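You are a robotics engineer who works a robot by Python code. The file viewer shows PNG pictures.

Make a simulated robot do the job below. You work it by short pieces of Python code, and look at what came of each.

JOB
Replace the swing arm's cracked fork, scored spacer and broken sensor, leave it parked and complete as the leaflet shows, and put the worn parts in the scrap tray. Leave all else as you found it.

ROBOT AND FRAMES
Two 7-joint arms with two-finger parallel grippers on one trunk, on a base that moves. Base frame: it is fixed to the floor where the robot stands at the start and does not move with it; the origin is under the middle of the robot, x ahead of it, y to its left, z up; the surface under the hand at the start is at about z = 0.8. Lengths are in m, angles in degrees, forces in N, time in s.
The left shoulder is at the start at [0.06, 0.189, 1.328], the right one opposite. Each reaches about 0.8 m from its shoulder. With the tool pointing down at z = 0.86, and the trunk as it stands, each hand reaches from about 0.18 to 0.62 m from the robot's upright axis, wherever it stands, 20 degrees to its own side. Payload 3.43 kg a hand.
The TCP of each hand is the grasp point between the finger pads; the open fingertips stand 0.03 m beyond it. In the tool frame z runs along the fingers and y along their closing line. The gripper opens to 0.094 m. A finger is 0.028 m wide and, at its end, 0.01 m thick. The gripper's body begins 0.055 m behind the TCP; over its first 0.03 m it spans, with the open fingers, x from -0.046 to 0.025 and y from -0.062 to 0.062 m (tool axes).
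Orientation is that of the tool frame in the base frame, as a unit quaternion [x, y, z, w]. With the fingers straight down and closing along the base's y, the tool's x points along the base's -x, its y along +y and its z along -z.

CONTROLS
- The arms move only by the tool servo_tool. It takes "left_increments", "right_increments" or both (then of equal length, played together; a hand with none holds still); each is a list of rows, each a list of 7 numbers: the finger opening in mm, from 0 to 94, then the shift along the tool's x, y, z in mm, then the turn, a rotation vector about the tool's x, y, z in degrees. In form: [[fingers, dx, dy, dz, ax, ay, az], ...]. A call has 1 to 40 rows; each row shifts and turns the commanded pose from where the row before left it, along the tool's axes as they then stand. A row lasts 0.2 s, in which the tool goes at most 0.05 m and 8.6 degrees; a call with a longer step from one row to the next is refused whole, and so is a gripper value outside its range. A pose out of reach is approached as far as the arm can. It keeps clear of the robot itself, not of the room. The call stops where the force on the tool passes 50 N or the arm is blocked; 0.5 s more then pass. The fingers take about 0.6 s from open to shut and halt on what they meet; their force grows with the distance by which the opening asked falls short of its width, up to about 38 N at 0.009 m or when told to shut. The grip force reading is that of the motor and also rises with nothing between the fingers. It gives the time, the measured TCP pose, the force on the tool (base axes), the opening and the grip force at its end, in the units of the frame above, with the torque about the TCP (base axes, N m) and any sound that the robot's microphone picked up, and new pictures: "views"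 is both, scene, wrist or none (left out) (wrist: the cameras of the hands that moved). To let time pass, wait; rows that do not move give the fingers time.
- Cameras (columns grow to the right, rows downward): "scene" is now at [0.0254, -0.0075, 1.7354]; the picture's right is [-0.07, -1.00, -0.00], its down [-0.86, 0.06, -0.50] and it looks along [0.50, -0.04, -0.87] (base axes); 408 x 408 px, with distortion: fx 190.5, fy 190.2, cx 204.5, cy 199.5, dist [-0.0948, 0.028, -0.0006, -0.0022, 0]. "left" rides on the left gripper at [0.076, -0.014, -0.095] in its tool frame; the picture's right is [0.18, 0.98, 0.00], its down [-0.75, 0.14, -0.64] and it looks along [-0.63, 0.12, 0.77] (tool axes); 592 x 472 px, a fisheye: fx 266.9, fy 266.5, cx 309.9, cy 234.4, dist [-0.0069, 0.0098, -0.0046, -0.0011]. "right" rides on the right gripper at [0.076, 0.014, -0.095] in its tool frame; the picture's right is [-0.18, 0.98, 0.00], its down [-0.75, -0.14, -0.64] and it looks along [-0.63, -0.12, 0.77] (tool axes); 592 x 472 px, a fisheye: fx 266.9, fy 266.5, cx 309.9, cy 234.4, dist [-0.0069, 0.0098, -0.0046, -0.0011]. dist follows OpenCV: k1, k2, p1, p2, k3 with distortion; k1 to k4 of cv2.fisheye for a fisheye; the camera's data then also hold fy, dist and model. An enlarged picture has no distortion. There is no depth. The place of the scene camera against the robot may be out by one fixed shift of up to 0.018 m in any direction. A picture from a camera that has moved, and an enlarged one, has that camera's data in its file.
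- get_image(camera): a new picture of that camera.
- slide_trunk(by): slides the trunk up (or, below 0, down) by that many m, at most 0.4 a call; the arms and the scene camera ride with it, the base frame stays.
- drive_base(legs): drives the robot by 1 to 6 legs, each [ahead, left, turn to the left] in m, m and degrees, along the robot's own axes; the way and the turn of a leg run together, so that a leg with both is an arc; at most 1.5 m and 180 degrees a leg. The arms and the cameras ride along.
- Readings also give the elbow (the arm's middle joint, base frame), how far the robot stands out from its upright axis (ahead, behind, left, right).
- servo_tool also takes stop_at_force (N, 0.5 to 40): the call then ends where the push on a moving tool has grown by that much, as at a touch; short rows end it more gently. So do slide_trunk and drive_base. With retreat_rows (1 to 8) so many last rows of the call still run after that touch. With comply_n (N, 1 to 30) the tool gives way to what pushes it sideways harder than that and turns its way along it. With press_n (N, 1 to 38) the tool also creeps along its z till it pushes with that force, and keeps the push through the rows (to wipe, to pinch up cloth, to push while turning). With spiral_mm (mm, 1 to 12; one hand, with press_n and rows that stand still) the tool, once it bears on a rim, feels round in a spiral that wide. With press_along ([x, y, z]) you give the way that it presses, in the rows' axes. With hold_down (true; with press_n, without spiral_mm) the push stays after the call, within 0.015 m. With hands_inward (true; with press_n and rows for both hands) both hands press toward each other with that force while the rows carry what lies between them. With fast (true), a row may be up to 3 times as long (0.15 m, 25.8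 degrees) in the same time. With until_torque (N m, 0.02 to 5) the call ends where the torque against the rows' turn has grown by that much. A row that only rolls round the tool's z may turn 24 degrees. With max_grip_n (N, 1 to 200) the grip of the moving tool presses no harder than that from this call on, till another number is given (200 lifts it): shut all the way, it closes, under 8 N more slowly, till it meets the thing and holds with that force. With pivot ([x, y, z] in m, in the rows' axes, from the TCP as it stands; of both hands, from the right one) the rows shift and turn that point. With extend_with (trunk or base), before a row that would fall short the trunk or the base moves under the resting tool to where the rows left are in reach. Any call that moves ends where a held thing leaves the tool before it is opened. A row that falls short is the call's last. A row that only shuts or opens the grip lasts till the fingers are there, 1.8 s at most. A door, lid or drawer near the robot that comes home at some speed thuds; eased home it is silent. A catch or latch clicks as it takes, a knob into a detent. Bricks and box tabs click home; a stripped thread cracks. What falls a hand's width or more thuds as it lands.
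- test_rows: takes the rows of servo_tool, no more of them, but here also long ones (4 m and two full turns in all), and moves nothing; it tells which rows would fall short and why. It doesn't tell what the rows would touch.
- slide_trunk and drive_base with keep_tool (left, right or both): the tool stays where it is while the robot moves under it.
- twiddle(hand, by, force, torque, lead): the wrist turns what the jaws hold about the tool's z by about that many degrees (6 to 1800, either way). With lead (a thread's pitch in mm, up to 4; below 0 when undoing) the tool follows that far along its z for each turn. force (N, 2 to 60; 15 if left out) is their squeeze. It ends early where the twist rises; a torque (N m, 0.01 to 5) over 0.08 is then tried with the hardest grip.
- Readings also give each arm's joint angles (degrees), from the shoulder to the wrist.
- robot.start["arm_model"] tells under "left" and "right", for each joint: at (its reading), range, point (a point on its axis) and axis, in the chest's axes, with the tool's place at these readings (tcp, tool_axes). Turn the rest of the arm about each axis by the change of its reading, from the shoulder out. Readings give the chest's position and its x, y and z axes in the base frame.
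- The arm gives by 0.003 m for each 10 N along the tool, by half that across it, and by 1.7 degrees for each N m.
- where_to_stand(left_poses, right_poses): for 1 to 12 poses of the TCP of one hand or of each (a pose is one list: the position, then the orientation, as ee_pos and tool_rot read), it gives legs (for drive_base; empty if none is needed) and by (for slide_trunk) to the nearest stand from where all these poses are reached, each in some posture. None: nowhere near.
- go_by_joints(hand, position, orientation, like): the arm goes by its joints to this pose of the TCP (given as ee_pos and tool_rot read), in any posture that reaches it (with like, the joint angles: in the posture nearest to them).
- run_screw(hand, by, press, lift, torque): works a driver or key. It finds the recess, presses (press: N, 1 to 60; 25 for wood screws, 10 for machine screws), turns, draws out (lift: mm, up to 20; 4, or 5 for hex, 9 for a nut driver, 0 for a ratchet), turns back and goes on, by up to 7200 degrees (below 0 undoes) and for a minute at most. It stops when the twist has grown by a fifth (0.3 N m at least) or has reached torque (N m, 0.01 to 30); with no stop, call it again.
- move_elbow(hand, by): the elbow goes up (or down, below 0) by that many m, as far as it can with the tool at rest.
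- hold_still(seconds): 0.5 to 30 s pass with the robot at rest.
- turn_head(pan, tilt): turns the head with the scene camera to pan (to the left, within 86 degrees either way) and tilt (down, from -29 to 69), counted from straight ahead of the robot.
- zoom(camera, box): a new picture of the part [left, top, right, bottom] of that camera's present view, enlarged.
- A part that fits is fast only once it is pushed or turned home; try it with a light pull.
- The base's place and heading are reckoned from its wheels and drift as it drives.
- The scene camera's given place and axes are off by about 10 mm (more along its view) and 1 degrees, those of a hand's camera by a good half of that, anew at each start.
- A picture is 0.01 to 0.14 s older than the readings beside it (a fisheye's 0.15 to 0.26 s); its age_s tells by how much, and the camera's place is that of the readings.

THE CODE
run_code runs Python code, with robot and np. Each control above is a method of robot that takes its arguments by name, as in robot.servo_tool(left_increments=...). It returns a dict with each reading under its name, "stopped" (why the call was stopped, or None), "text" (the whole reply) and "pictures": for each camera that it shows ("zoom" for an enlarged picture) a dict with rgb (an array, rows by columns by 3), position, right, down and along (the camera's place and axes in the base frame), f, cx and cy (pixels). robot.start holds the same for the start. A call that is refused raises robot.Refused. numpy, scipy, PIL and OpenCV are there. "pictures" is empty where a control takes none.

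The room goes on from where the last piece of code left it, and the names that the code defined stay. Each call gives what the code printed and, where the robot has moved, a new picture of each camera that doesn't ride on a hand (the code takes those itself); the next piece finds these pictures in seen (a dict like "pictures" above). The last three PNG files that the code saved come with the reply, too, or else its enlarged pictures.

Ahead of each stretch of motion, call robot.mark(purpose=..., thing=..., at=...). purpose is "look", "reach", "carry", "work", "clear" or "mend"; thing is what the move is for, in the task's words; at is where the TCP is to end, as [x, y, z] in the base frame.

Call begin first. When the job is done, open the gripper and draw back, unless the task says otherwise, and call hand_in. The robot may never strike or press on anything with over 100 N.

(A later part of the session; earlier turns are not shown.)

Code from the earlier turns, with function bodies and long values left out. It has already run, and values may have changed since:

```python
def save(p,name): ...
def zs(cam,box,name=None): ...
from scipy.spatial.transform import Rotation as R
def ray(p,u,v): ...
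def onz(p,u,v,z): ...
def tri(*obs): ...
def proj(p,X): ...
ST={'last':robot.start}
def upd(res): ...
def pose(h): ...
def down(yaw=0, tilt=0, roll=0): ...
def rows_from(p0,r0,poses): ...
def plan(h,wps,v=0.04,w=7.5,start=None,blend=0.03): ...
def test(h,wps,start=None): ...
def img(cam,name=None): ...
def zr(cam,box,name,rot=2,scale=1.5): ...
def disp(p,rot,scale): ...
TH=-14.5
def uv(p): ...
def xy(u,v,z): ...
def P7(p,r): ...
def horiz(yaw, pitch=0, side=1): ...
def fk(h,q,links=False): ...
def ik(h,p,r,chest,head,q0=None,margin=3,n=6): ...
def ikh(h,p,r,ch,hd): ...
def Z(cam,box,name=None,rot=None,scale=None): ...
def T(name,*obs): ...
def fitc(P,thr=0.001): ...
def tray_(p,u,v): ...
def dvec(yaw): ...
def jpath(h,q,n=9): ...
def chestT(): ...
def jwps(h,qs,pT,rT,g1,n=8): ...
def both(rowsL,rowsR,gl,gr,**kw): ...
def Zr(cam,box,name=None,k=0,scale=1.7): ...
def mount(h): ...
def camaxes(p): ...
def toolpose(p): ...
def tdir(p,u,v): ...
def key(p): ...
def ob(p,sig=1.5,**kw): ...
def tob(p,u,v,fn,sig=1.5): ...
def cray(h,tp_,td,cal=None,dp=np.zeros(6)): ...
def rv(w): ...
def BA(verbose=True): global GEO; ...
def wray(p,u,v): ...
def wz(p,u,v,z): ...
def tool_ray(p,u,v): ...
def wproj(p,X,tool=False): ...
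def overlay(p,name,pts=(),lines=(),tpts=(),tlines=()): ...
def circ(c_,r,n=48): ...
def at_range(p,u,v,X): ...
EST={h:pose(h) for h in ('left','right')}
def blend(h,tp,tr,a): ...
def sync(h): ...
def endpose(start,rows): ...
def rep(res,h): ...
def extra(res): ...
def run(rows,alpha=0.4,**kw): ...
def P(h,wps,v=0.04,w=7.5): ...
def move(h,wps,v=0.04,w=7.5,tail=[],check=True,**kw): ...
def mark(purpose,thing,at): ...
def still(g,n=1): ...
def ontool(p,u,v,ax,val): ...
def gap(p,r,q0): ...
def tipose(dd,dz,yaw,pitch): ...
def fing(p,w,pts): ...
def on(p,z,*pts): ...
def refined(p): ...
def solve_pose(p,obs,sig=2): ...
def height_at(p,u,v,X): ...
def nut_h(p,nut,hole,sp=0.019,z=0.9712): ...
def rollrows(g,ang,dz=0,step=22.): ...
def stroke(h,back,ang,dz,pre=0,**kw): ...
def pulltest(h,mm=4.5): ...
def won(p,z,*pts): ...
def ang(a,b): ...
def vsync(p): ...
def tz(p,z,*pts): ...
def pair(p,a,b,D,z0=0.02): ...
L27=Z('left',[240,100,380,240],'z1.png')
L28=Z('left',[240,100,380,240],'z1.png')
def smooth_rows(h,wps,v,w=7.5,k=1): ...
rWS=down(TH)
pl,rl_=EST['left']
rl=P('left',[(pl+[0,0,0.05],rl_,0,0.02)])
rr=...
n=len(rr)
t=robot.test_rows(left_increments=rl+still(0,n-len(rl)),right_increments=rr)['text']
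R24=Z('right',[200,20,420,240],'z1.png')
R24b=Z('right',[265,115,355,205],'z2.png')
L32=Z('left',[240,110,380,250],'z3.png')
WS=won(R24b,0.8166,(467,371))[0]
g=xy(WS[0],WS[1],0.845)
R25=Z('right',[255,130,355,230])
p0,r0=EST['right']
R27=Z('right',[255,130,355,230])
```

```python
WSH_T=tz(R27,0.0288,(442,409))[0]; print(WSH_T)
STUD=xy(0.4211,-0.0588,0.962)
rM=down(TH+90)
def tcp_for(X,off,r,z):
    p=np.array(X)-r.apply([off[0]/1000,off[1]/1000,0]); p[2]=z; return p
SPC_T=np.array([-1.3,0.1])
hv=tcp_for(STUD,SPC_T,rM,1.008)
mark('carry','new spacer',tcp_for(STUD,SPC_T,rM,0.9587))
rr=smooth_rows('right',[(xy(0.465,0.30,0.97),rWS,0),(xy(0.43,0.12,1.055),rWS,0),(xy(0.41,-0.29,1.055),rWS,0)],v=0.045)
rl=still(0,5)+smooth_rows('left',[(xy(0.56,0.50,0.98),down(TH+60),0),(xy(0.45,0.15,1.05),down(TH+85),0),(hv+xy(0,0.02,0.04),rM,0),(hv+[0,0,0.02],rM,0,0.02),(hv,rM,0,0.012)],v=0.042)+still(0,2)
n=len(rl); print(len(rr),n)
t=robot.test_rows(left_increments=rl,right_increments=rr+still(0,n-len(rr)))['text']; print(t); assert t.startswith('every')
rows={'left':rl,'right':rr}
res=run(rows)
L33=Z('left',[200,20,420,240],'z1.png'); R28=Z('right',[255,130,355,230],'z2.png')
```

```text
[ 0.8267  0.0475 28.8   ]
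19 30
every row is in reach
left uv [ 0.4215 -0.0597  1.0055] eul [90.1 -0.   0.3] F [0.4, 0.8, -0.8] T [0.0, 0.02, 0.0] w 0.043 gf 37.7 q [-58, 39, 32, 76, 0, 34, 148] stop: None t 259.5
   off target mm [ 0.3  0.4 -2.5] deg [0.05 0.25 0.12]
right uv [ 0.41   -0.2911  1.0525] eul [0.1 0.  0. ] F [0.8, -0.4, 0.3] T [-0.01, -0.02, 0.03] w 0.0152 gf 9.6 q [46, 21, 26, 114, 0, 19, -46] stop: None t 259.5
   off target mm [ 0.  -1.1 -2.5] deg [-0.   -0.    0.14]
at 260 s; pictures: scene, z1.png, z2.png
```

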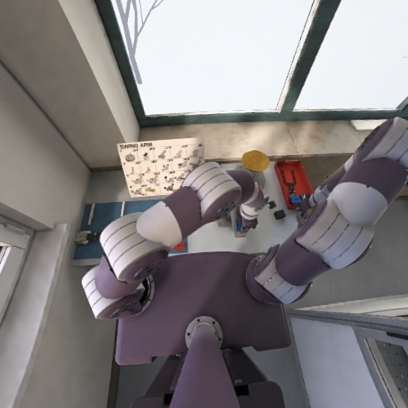

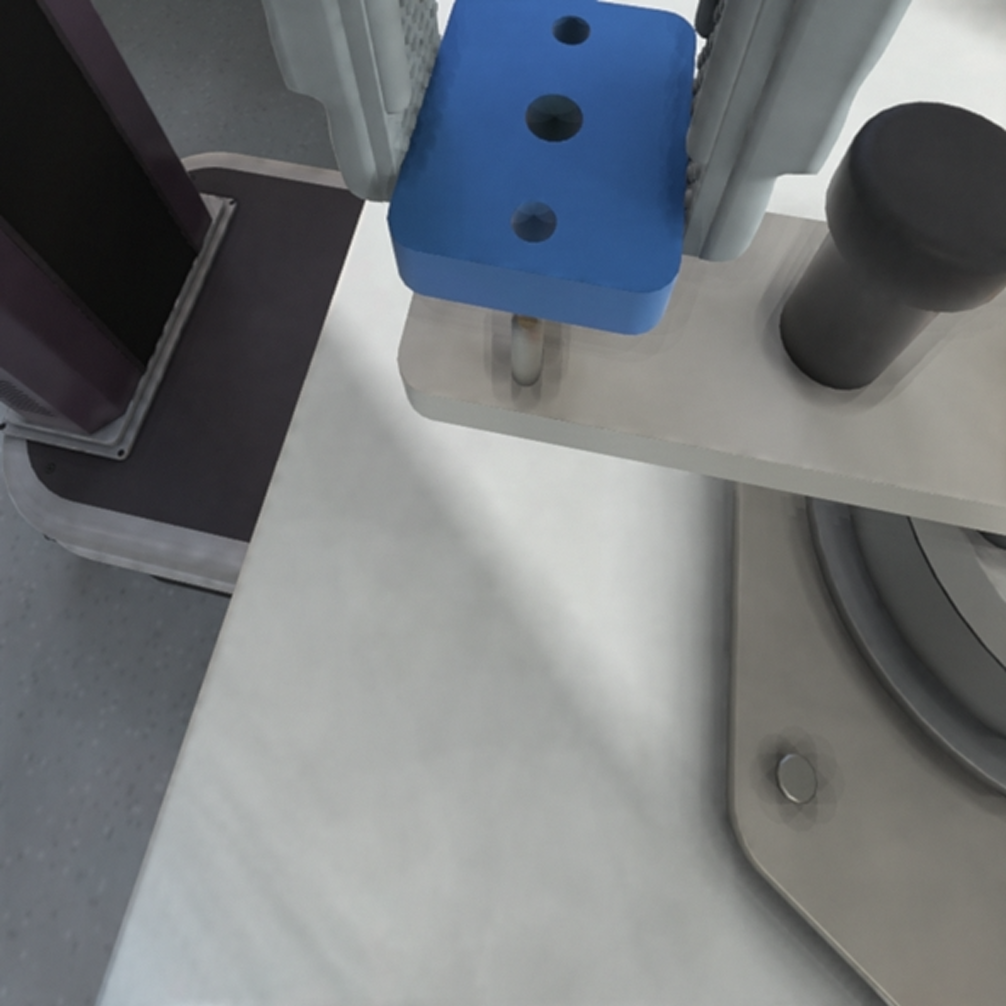

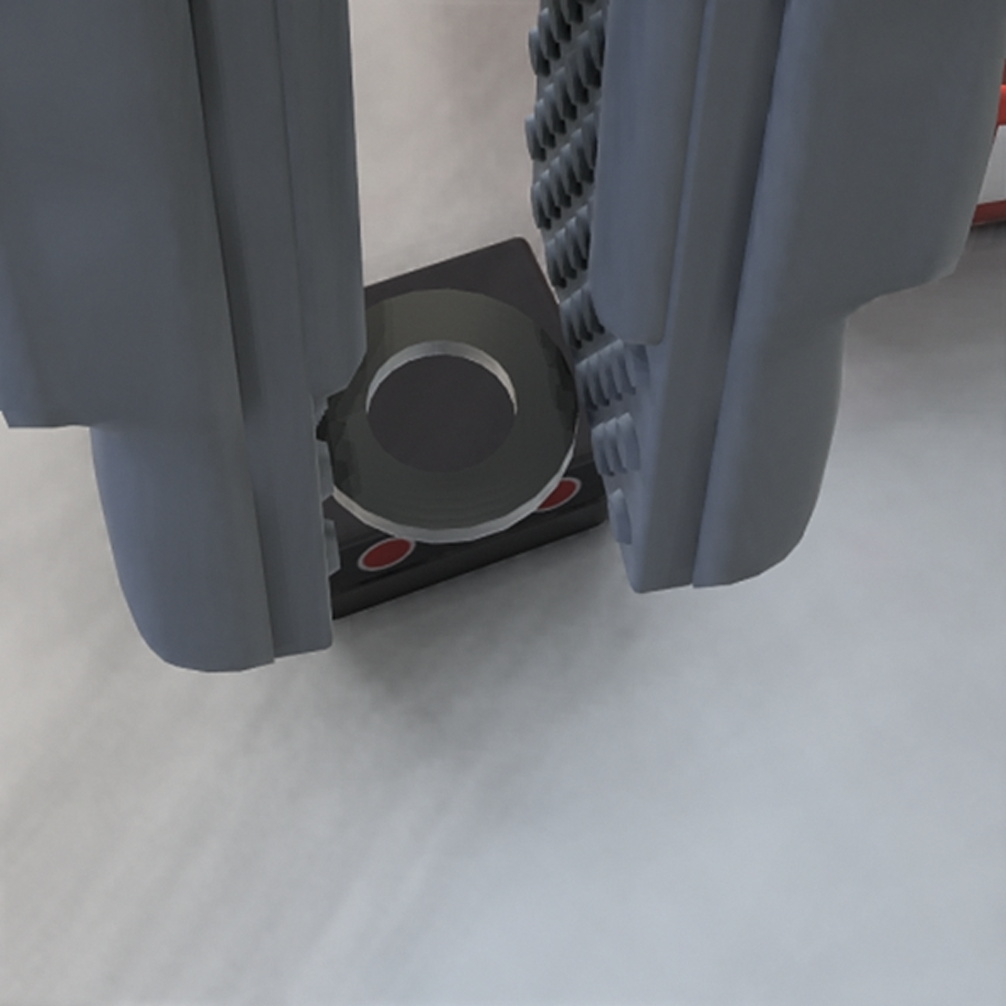

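```python
ob(L33,bolt1=(797,778)); BA(verbose=('studM',))
t,r=refined(L33); print(uv(t),uv(toolpose(L33)[0]))
print('pin foot',won(L33,0.9235,(526,371)),'link edge',won(L33,0.9235,(450,396),(1000,500)))
zt=t[2]-0.9235
print('pin foot in tool',tz(L33,zt,(526,371)),'holes in tool',tz(L33,0.0195,(571,30),(554,117),(534,221)))
print('spacer centre in world',uv(t+r.apply([-0.0012,0.0001,0.0355])))
```

```text
left [ 2.   6.4 -4.1] [-0.35 -0.2  -0.44] +- [0.4 0.2 0.6] [0.06 0.09 0.11]
right [-3.1 -1.4 -5.3] [-0.11  0.01 -0.13] +- [0.4 0.3 0.6] [0.08 0.09 0.09]
scene [ -4.2 -12.6 -35.7] [-0.89  0.57  0.23] +- [3.3 3.3 2.9] [0.2  0.22 0.15]
geo [ 13.8  29.5  24.7  21.6 -64.9   1.1]
res 0.45 tool res [1.5 0.4 1.4 2.4 1.4 0.8 0.8 0.1 0.4 0.3 0.2 0.3 0.7 0.2 0.4 0.8 0.4 0.4]
outliers []
studM [ 0.4211 -0.0591  0.9622] [0.2 0.3 0.7]
[ 0.4215 -0.0593  1.0061] [ 0.4214 -0.0589  1.006 ]
pin foot [[ 0.4212 -0.0783  0.9235]] link edge [[ 0.407  -0.086   0.9235]
 [ 0.5119 -0.0844  0.9235]]
pin foot in tool [[19.2245  0.0746 82.5506]] holes in tool [[-19.9712  -0.0966  19.5   ]
 [ -1.1638   0.0106  19.5   ]
 [ 17.819    0.0716  19.5   ]]
spacer centre in world [ 0.4213 -0.058   0.9706]
at 260 s; pictures: none, as the robot has not moved
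```

```python
p0,r0=EST['left']; c0=p0+xy(-0.0002,-0.001,0)
res=move('left',[(c0+[0,0,-0.006],r0,0,0.003),(np.r_[c0[:2],0.982],r0,0,0.003),(np.r_[c0[:2],0.954],r0,0,0.004)],stop_at_force=7)
L34=Z('left',[240,110,380,250],'z1.png'); print(uv(toolpose(L34)[0]))
```

```text
left uv [ 0.4205 -0.0622  0.9587] eul [90.1 -0.2  0.1] F [1.0, -0.1, -0.2] T [-0.02, 0.0, 0.0] w 0.043 gf 38.0 q [-59, 46, 32, 72, 0, 30, 149] stop: stopped in row 17 (left hand): the force on the tool changed by as much as was asked; the commanded pose now lies on the row's line, as far along as the tool got t 263.6
   off target mm [-0.6 -1.3  4.7] deg [0.21 0.01 0.07]
   > stopped in row 17 (left hand): the force on the tool changed by as much as was asked; the commanded pose now lies on the row's line, as far along as the tool got
[ 0.4209 -0.0617  0.9587]
at 264 s; pictures: scene, z1.png
```

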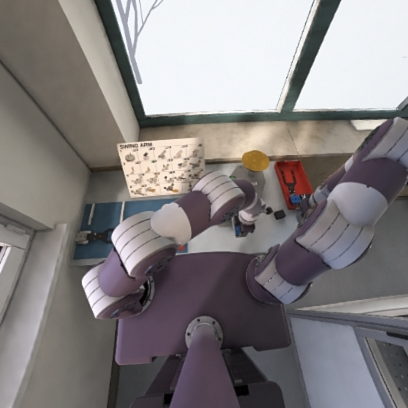

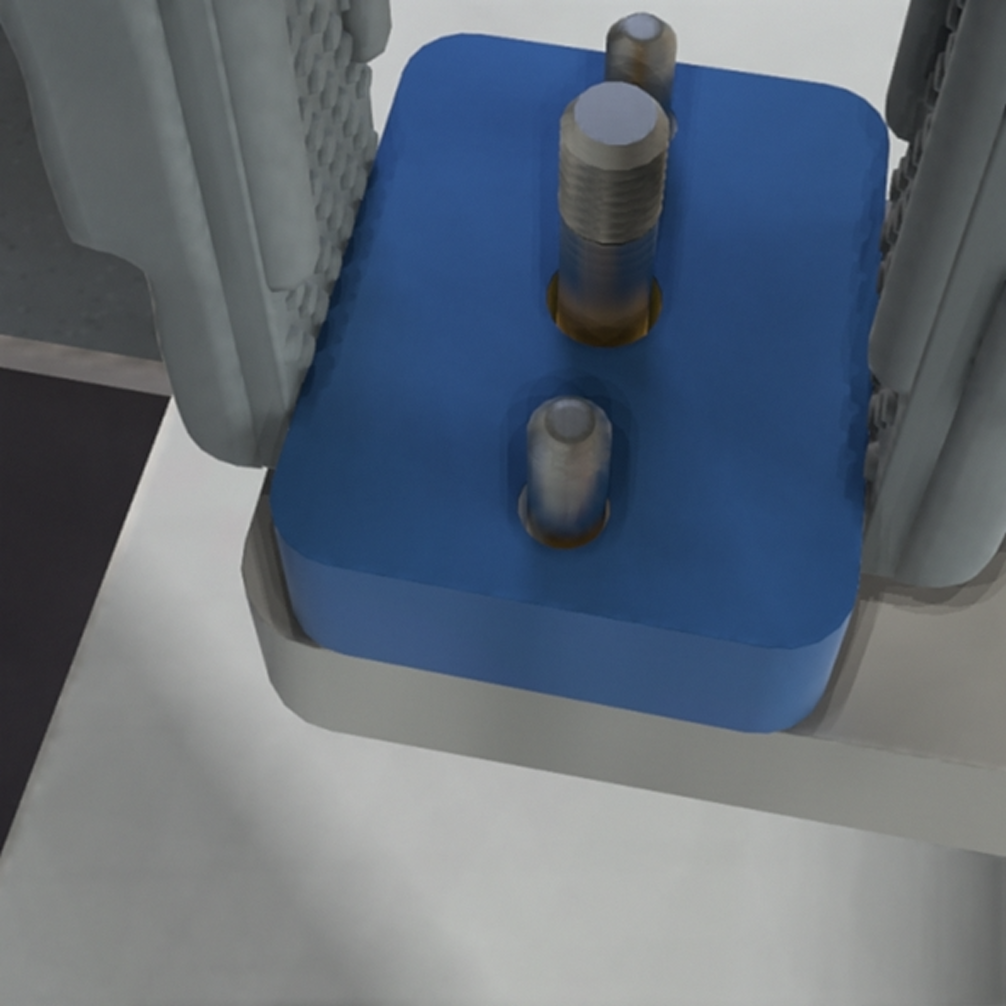

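```python
p0,r0=EST['left']
mark('clear','new spacer',p0+[0,0,0.06])
res=run({'left':still(51,2)})
gB2=xy(0.4748,0.3345,0.8385)
mark('reach','cross bar',gB2)
rl=smooth_rows('left',[(p0+[0,0,0.035],r0,51,0.018),(p0+[0,0,0.075],r0,51,0.025),(xy(0.43,0.05,1.03),rM,54),(xy(0.47,0.30,0.94),rM,54),(gB2+[0,0,0.04],rM,54,0.03)],v=0.045)+still(54,1)
print(robot.test_rows(left_increments=rl)['text'])
res=run({'left':rl})
L35=Z('left',[200,20,420,240],'z1.png'); S15=Z('scene',[210,195,290,255],'z2.png')
```

```text
left uv [ 0.4204 -0.0621  0.9588] eul [90.1 -0.3  0.2] F [0.0, -0.6, -0.8] T [-0.04, -0.02, -0.03] w 0.0511 gf 0.0 q [-59, 46, 32, 72, 0, 30, 149] stop: None t 264.3
   off target mm [-0.   0.1  0.1] deg [0.07 0.09 0.  ]
every row is in reach
left uv [0.4801 0.3354 0.8773] eul [89.8 -0.  -0.3] F [-0.3, -0.1, -0.5] T [0.0, -0.03, -0.01] w 0.0531 gf 0.2 q [4, 34, 60, 84, 4, 1, 82] stop: None t 268.6
   off target mm [ 5.3  0.9 -1.2] deg [ 0.04 -0.32 -0.2 ]
at 269 s; pictures: scene, z1.png, z2.png
```

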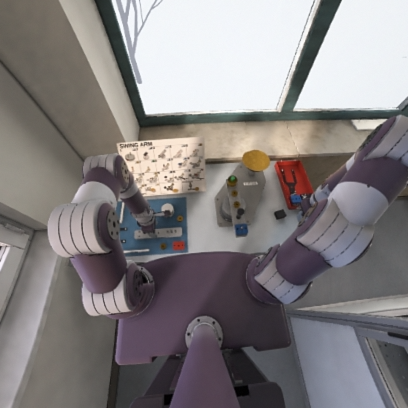

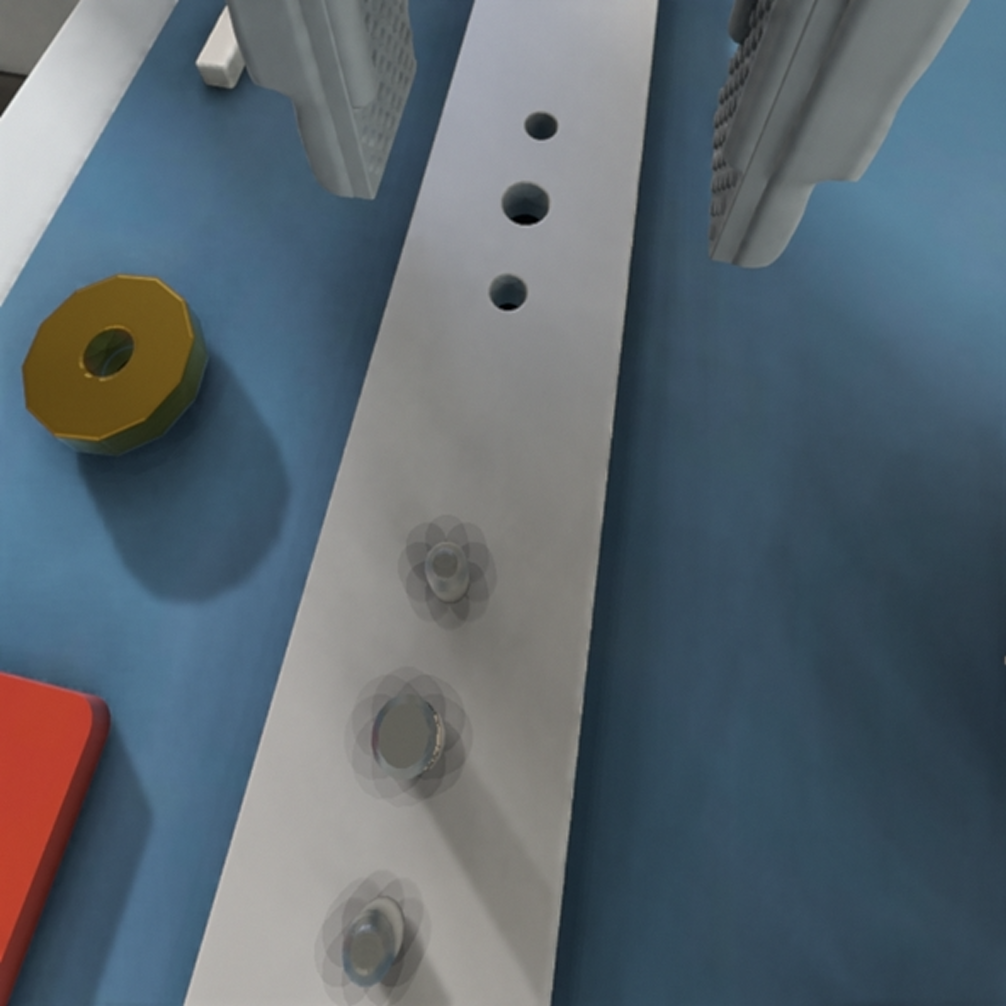

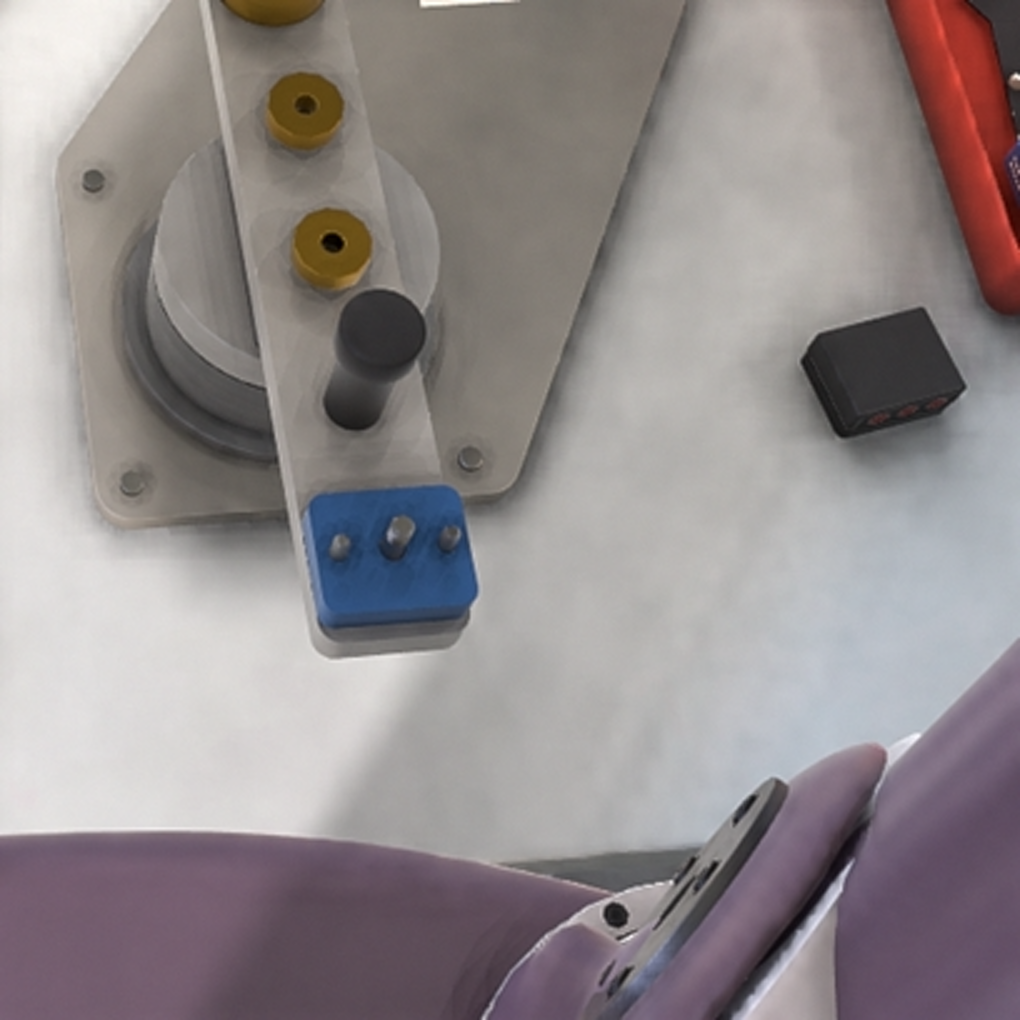

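```python
h_=won(L35,0.8165,(541,126),(525,203),(508,292)); e=won(L35,0.8165,(473,0),(187,1000),(659,0),(553,1000)); by=(ang(e[0],e[1])+ang(e[2],e[3]))/2+180
print(h_,by,e)
vsync(L35); rB=down(TH+by); gB2=xy(h_[1][0],h_[1][1]-0.006,0.8385)
res=move('left',[(gB2+[0,0,0.018],rB,53),(gB2,rB,52)],v=0.012,tail=still(52,1)+still(0,3))
L36=Z('left',[240,110,380,250],'z1.png'); print(uv(toolpose(L36)[0]))
```

```text
[[0.475  0.3614 0.8165]
 [0.4748 0.3422 0.8165]
 [0.4748 0.3229 0.8165]] 89.84544335159069 [[0.4525 0.3947 0.8165]
 [0.4524 0.2261 0.8165]
 [0.4977 0.4033 0.8165]
 [0.497  0.2346 0.8165]]
left uv [0.4732 0.3354 0.837 ] eul [89.8  0.3  0.1] F [0.1, 2.4, 4.2] T [0.27, -0.23, 0.1] w 0.0437 gf 38.2 q [4, 37, 71, 70, 8, 2, 77] stop: None t 270.8
   off target mm [-1.6 -0.8 -1.5] deg [-0.34  0.12 -0.05]
[0.473  0.3353 0.8379]
at 271 s; pictures: scene, z1.png
```

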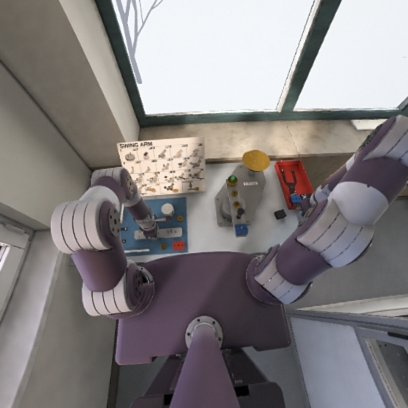

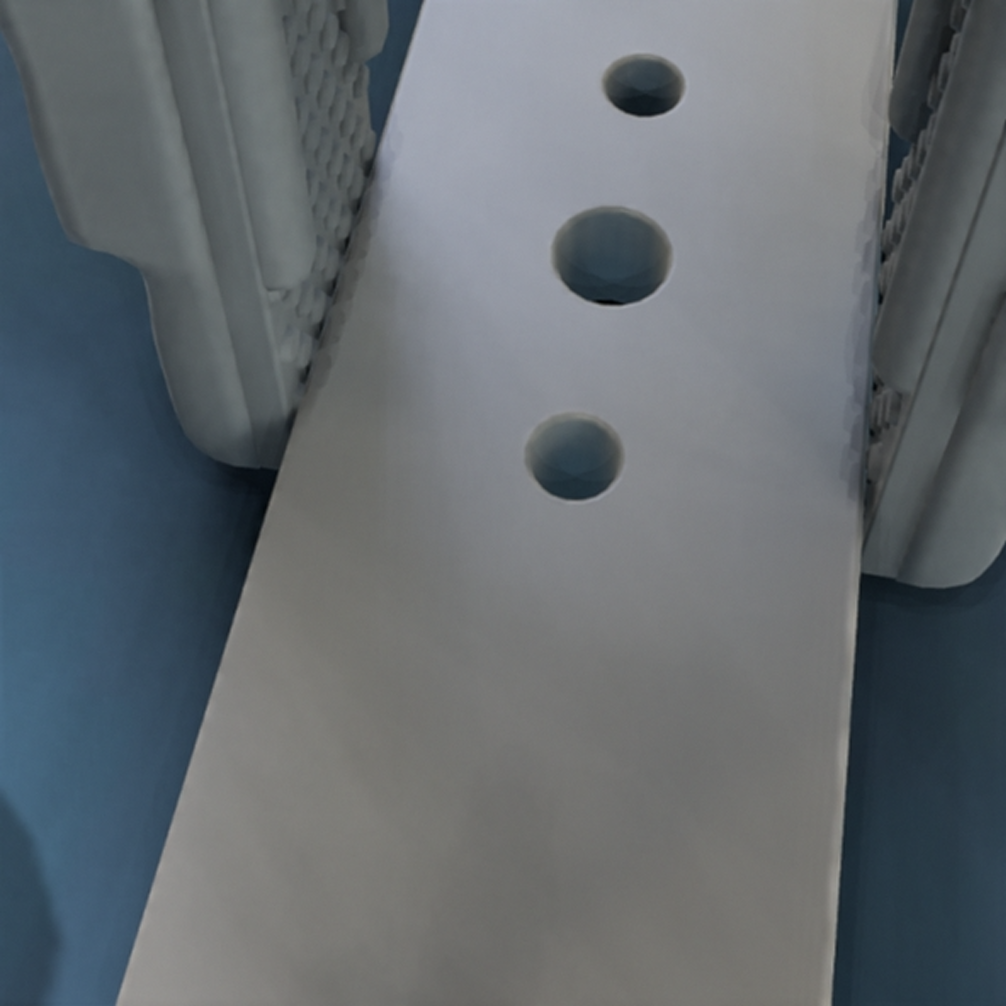

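```python
print(pair(L36,(643,85),(574,457),0.038)); BAR_T=tz(L36,0.021,(643,85),(612,255),(574,457)); print(BAR_T)
print('before',tz(L27,0.0204,(575,365)),tz(L28,0.0204,(576,365)))
STUD=xy(0.4211,-0.0591,0.962)
hv=tcp_for(STUD,BAR_T[1],rM,1.006)
mark('carry','cross bar',tcp_for(STUD,BAR_T[1],rM,0.9725))
p0,r0=EST['left']
rl=smooth_rows('left',[(p0+[0,0,0.04],r0,0,0.02),(xy(0.46,0.30,0.97),rM,0),(xy(0.425,0.20,1.035),rM,0),(hv+xy(0,0.02,0.032),rM,0),(hv+[0,0,0.02],rM,0,0.02),(hv,rM,0,0.012)],v=0.04)+still(0,2)
print(len(rl),robot.test_rows(left_increments=rl)['text'])
res=run({'left':rl})
L37=Z('left',[200,20,420,240],'z1.png'); L37b=Z('left',[240,110,380,250],'z2.png')
```

```text
(array([-4.9692,  0.1091, 18.707 ]), np.float64(-0.16662351585387053))
[[-25.9543   0.3156  21.    ]
 [ -6.6393   0.2152  21.    ]
 [ 12.7853   0.2029  21.    ]]
before [[11.5522  0.262  20.4   ]] [[11.5373  0.1846 20.4   ]]
22 every row is in reach
left uv [ 0.4178 -0.0664  1.0056] eul [90.2  0.1 -0.1] F [0.7, 0.8, -4.0] T [0.06, -0.04, 0.0] w 0.0437 gf 37.7 q [-59, 42, 29, 76, 0, 33, 150] stop: None t 275.3
   off target mm [-3.5 -0.7 -0.4] deg [-0.07 -0.09  0.21]
at 275 s; pictures: scene, z1.png, z2.png
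```

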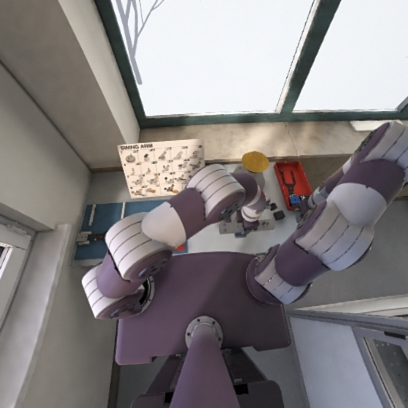

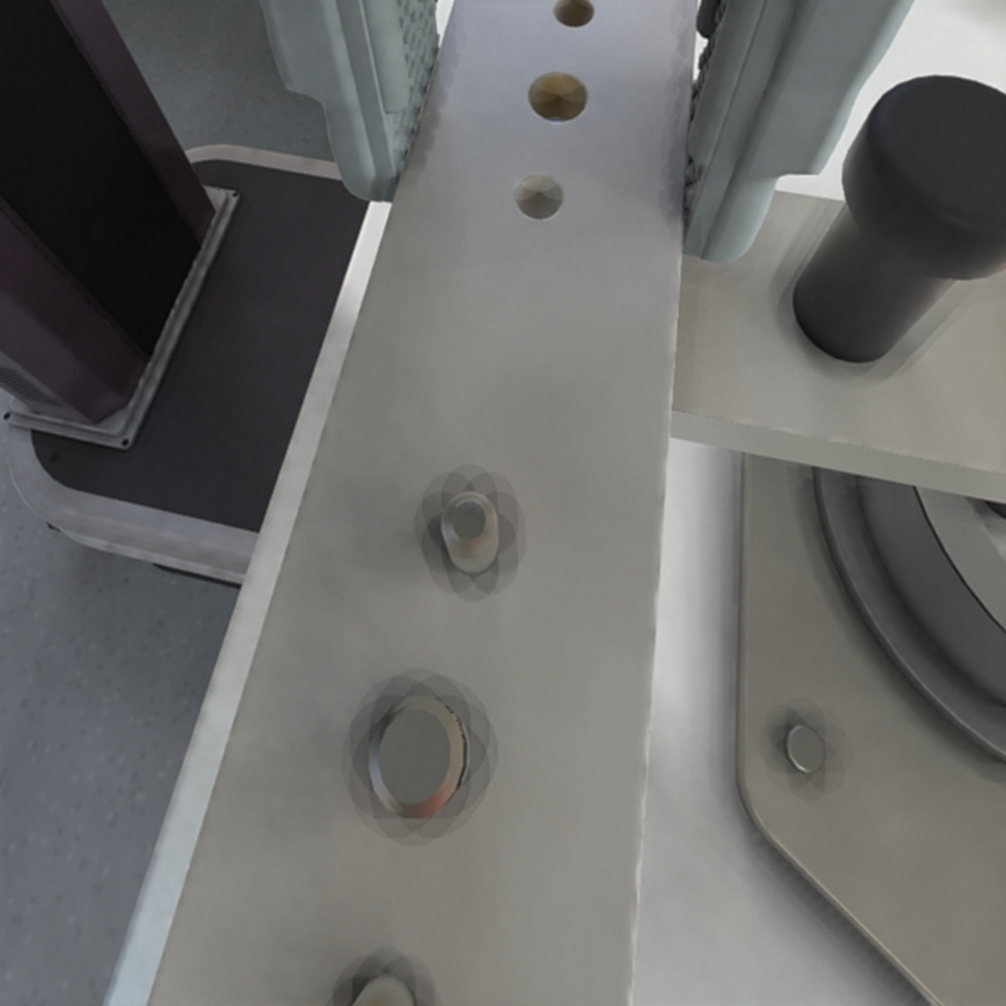

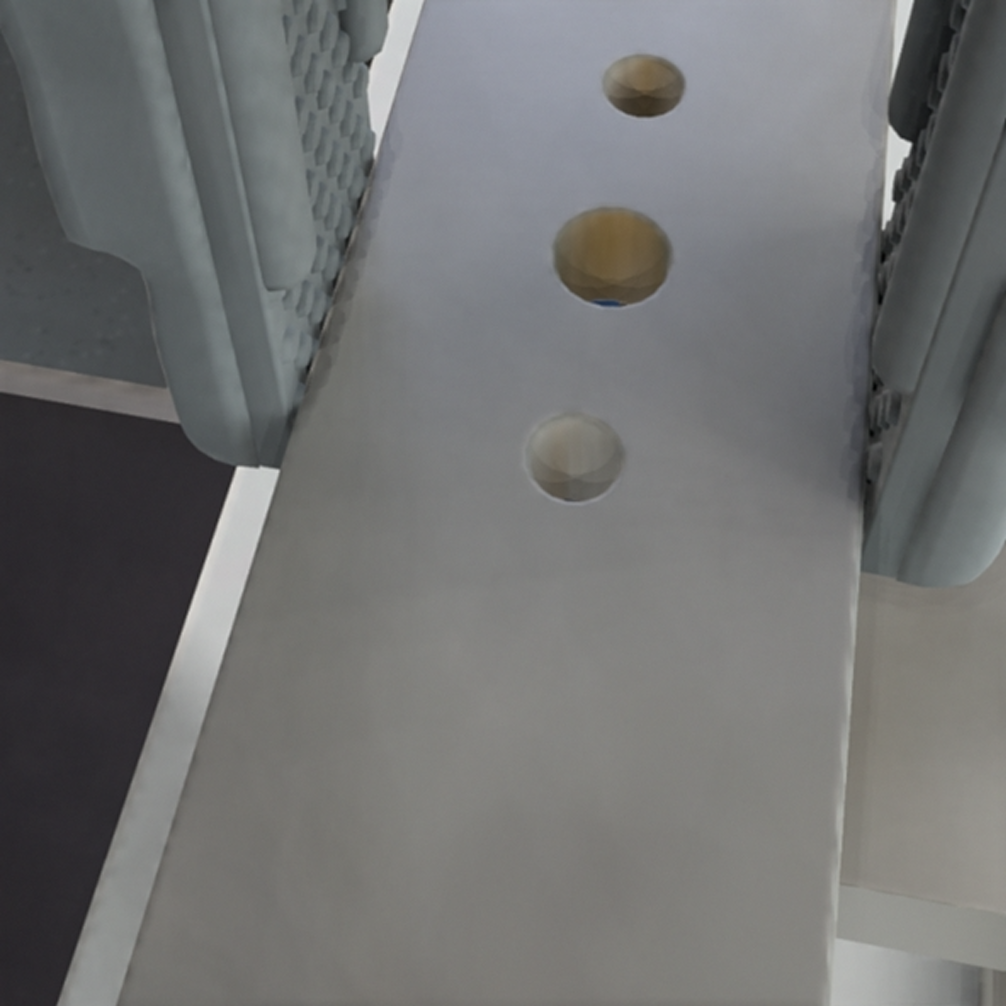

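```python
ob(L37,bolt1=(804,748)); BA(verbose=('studM',))
t,r=refined(L37); print(uv(t))
BAR_T=tz(L37b,0.0197,(612,256))[0]; print(BAR_T)
tg=tcp_for(STUD,BAR_T,rM,1.0005); print(uv(tg))
EST['left']=((t+pose('left')[0])/2,EST['left'][1])
res=move('left',[(tg,rM,0)],v=0.003,tail=still(0,2))
L38=Z('left',[200,20,420,240],'z1.png'); print(uv(toolpose(L38)[0]))
```

```text
left [ 2.   6.4 -4.1] [-0.35 -0.21 -0.45] +- [0.4 0.2 0.6] [0.06 0.09 0.11]
right [-3.1 -1.4 -5.3] [-0.11  0.01 -0.13] +- [0.4 0.3 0.6] [0.08 0.09 0.09]
scene [ -4.3 -12.6 -35.6] [-0.89  0.57  0.23] +- [3.3 3.2 2.9] [0.2  0.22 0.15]
geo [ 13.8  29.5  24.6  21.5 -64.9   1.1]
res 0.44 tool res [1.5 0.4 1.4 2.4 1.4 0.8 0.8 0.1 0.4 0.4 0.3 0.3 0.7 0.2 0.4 0.8 0.4 0.4]
outliers []
studM [ 0.4211 -0.0591  0.9621] [0.2 0.3 0.7]
[ 0.4184 -0.066   1.0056]
[-5.6321  0.1118 19.7   ]
[ 0.4212 -0.0647  1.0005]
left uv [ 0.4212 -0.0661  1.0006] eul [89.6 -0.1 -0.1] F [0.7, 0.7, -4.0] T [0.07, -0.01, -0.01] w 0.0437 gf 38.0 q [-59, 42, 29, 76, 0, 33, 149] stop: None t 276.6
   off target mm [-0.1 -1.3  0.1] deg [ 0.09 -0.07 -0.36]
[ 0.4211 -0.066   1.0004]
at 277 s; pictures: scene, z1.png
```

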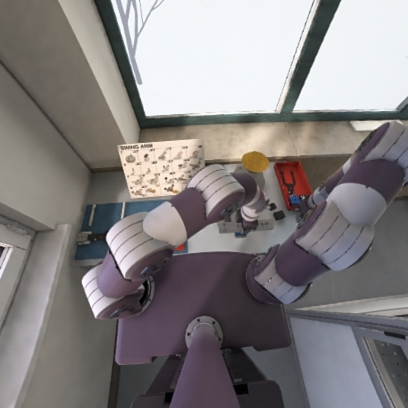

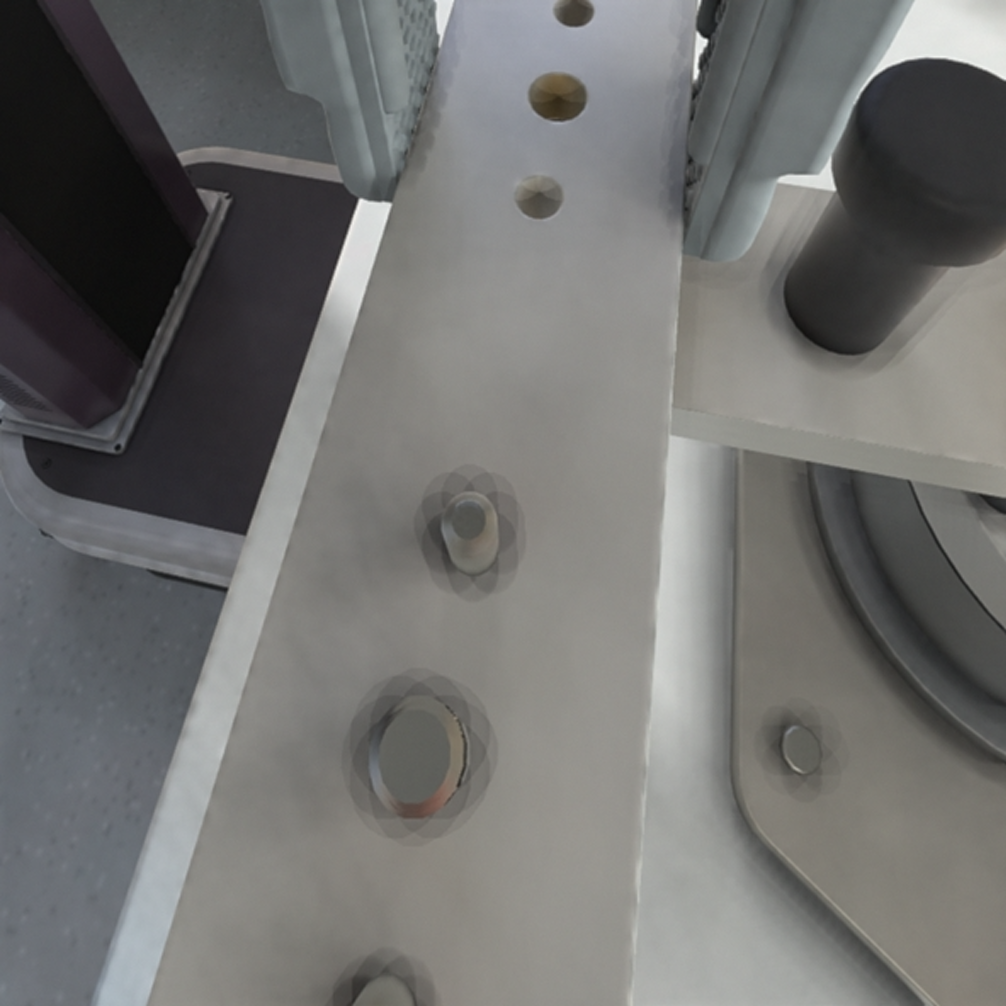

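```python
p0,r0=EST['left']; c0=p0+xy(0,0.0012,0); r1=R.from_euler('z',0.3,degrees=True)*r0
res=move('left',[(c0+[0,0,-0.004],r1,0,0.003),(np.r_[c0[:2],0.967],r1,0,0.003)],stop_at_force=8)
L39=Z('left',[240,110,380,250],'z1.png'); print(uv(toolpose(L39)[0]))
```

```text
left uv [ 0.4224 -0.0621  0.9956] eul [90.   0.   0.2] F [0.2, 0.0, -4.0] T [0.02, -0.06, -0.03] w 0.0437 gf 38.4 q [-59, 43, 29, 76, 0, 32, 148] stop: stopped in row 5 (left hand): the force on the tool changed by as much as was asked; the commanded pose now lies on the row's line, as far along as the tool got t 278.2
   off target mm [ 1.2  1.9 28.6] deg [-0.06  0.19 -0.2 ]
   > stopped in row 5 (left hand): the force on the tool changed by as much as was asked; the commanded pose now lies on the row's line, as far along as the tool got
[ 0.4232 -0.0626  0.9956]
at 278 s; pictures: scene, z1.png
```

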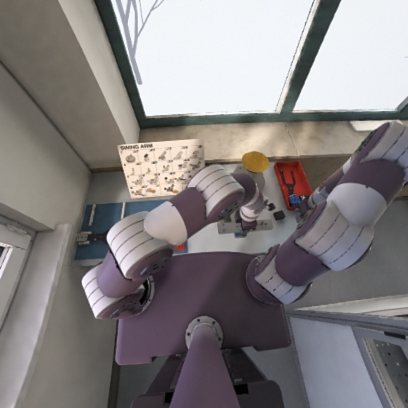

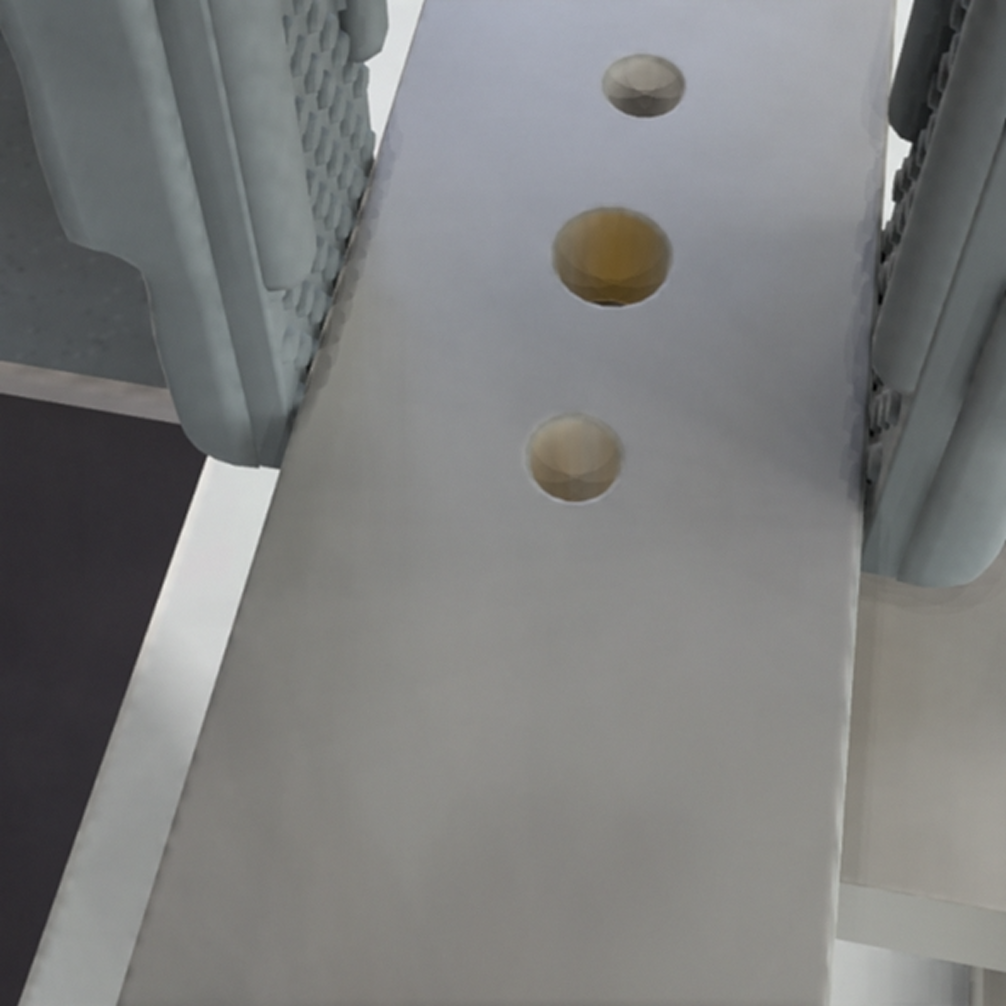

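```python
mark('work','cross bar',tcp_for(STUD,BAR_T,rM,0.9725))
d=EST['left'][1].inv().apply(xy(-0.0013,-0.0019,0))*1000
res=run({'left':[[0,d[0]/2,d[1]/2,0,0,0,0]]*2+still(0,12)},press_n=5)
L40=Z('left',[240,110,380,250],'z1.png'); print(uv(toolpose(L40)[0]))
```

```text
left uv [ 0.421  -0.0643  0.9756] eul [90.   0.   0.2] F [-0.1, -0.2, -3.4] T [0.03, 0.02, 0.01] w 0.0437 gf 37.9 q [-59, 46, 30, 74, 0, 31, 149] stop: None t 281.3
   off target mm [ -0.1  -0.3 -20. ] deg [-0. -0. -0.]
[ 0.4211 -0.0644  0.9759]
at 281 s; pictures: scene, z1.png
```

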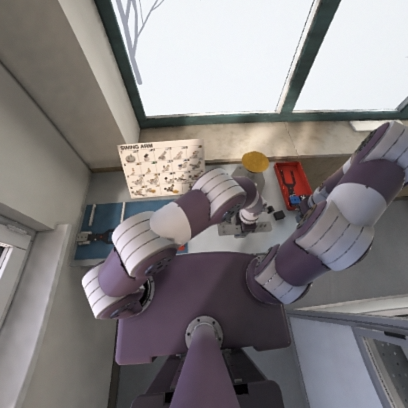

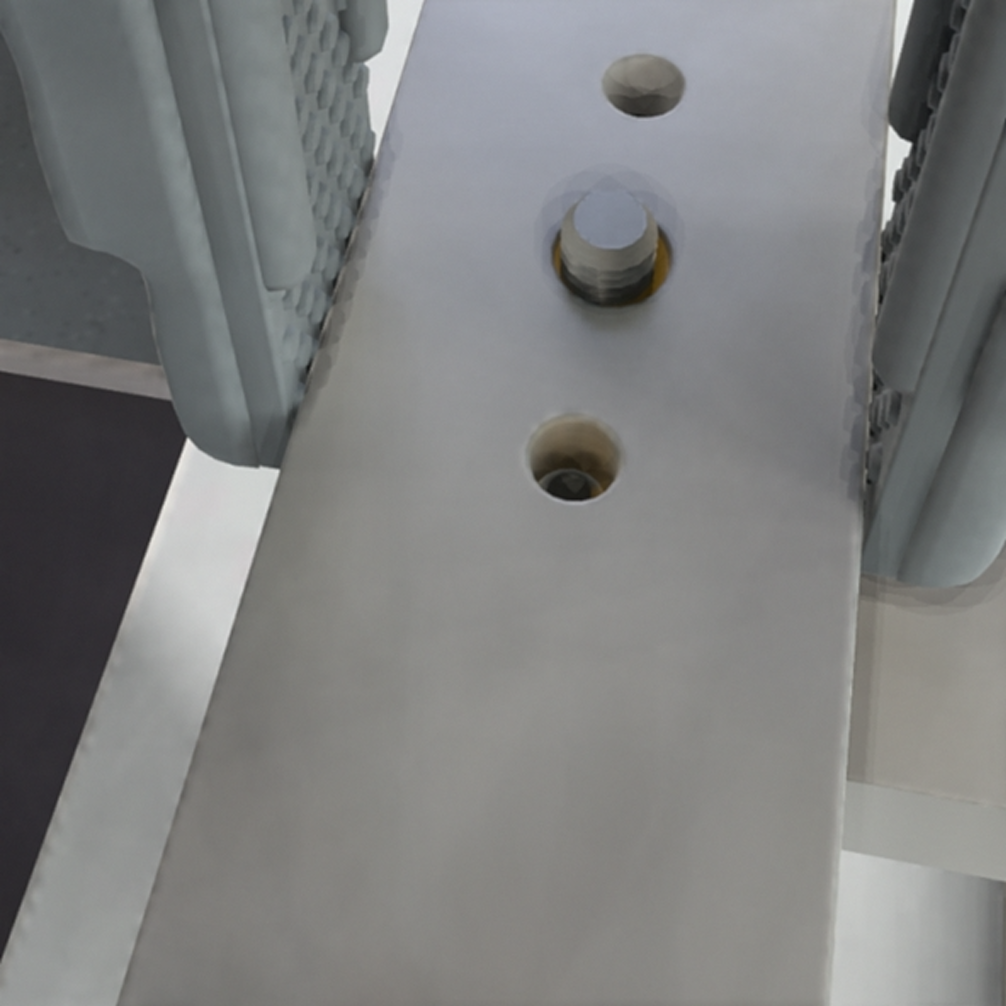

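```python
p0,r0=EST['left']
res=move('left',[(p0+[0,0,-0.009],r0,0)],v=0.002,stop_at_force=7)
L41=Z('left',[240,100,380,240],'z1.png'); print(uv(toolpose(L41)[0]))
R29=Z('right',[255,130,355,230],'z2.png')
```

```text
left uv [ 0.4203 -0.0648  0.9719] eul [90.  -0.1  0.1] F [0.3, -0.9, -3.0] T [-0.03, -0.05, 0.0] w 0.0437 gf 37.9 q [-59, 46, 30, 74, 0, 30, 149] stop: stopped in row 5 (left hand): the force on the tool changed by as much as was asked; the commanded pose now lies on the row's line, as far along as the tool got t 282.8
   off target mm [-0.7 -0.5  5.3] deg [ 0.09 -0.07 -0.  ]
   > stopped in row 5 (left hand): the force on the tool changed by as much as was asked; the commanded pose now lies on the row's line, as far along as the tool got
[ 0.4213 -0.0647  0.972 ]
at 283 s; pictures: scene, z1.png, z2.png
```

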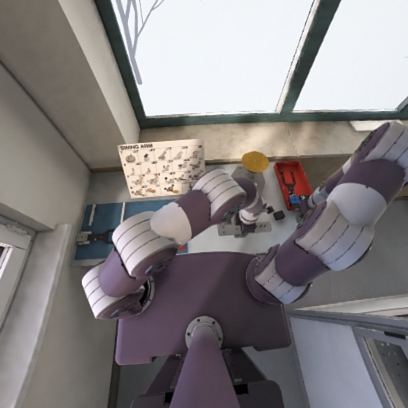

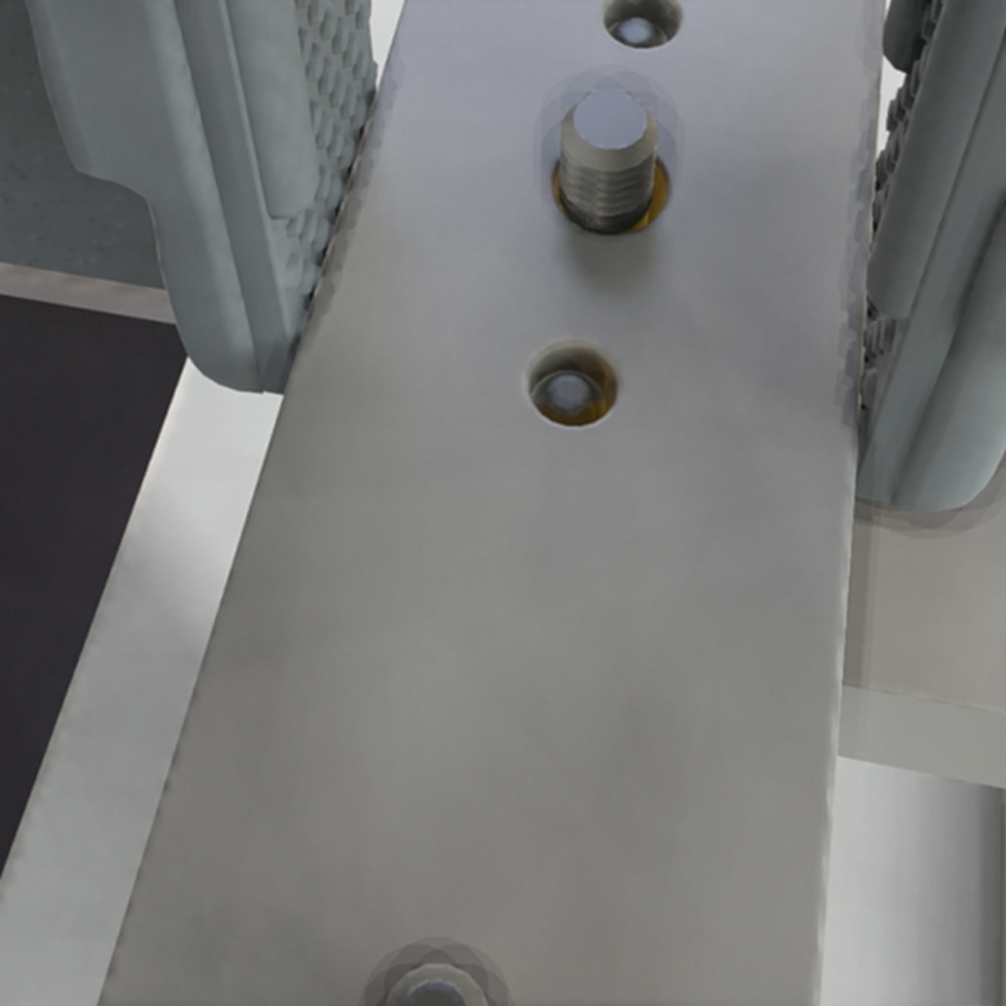

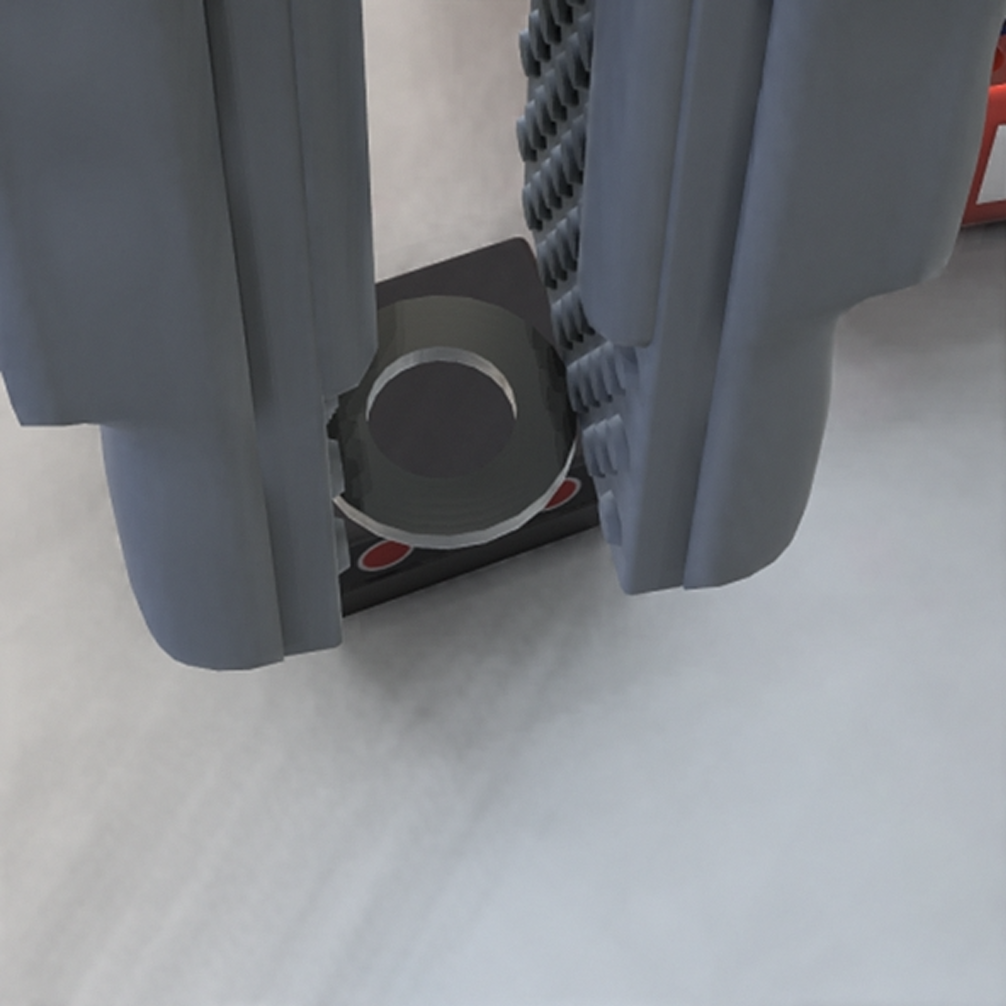

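```python
rep(ST['last'],'right')
R29b=Z('right',[275,150,335,210],'z1.png')
print(tz(R29,0.0288,(442,412)),tz(R28,0.0288,(442,405)))
```

```text
right uv [ 0.41   -0.2915  1.0527] eul [0.1 0.  0. ] F [0.3, -0.1, -0.1] T [0.02, 0.0, 0.03] w 0.0143 gf 12.4 q [46, 19, 31, 111, 0, 19, -46] stop: stopped in row 5 (left hand): the force on the tool changed by as much as was asked; the commanded pose now lies on the row's line, as far along as the tool got t 282.8
[[ 1.0338  0.0713 28.8   ]] [[ 0.5777 -0.0121 28.8   ]]
at 283 s; pictures: z1.png
```

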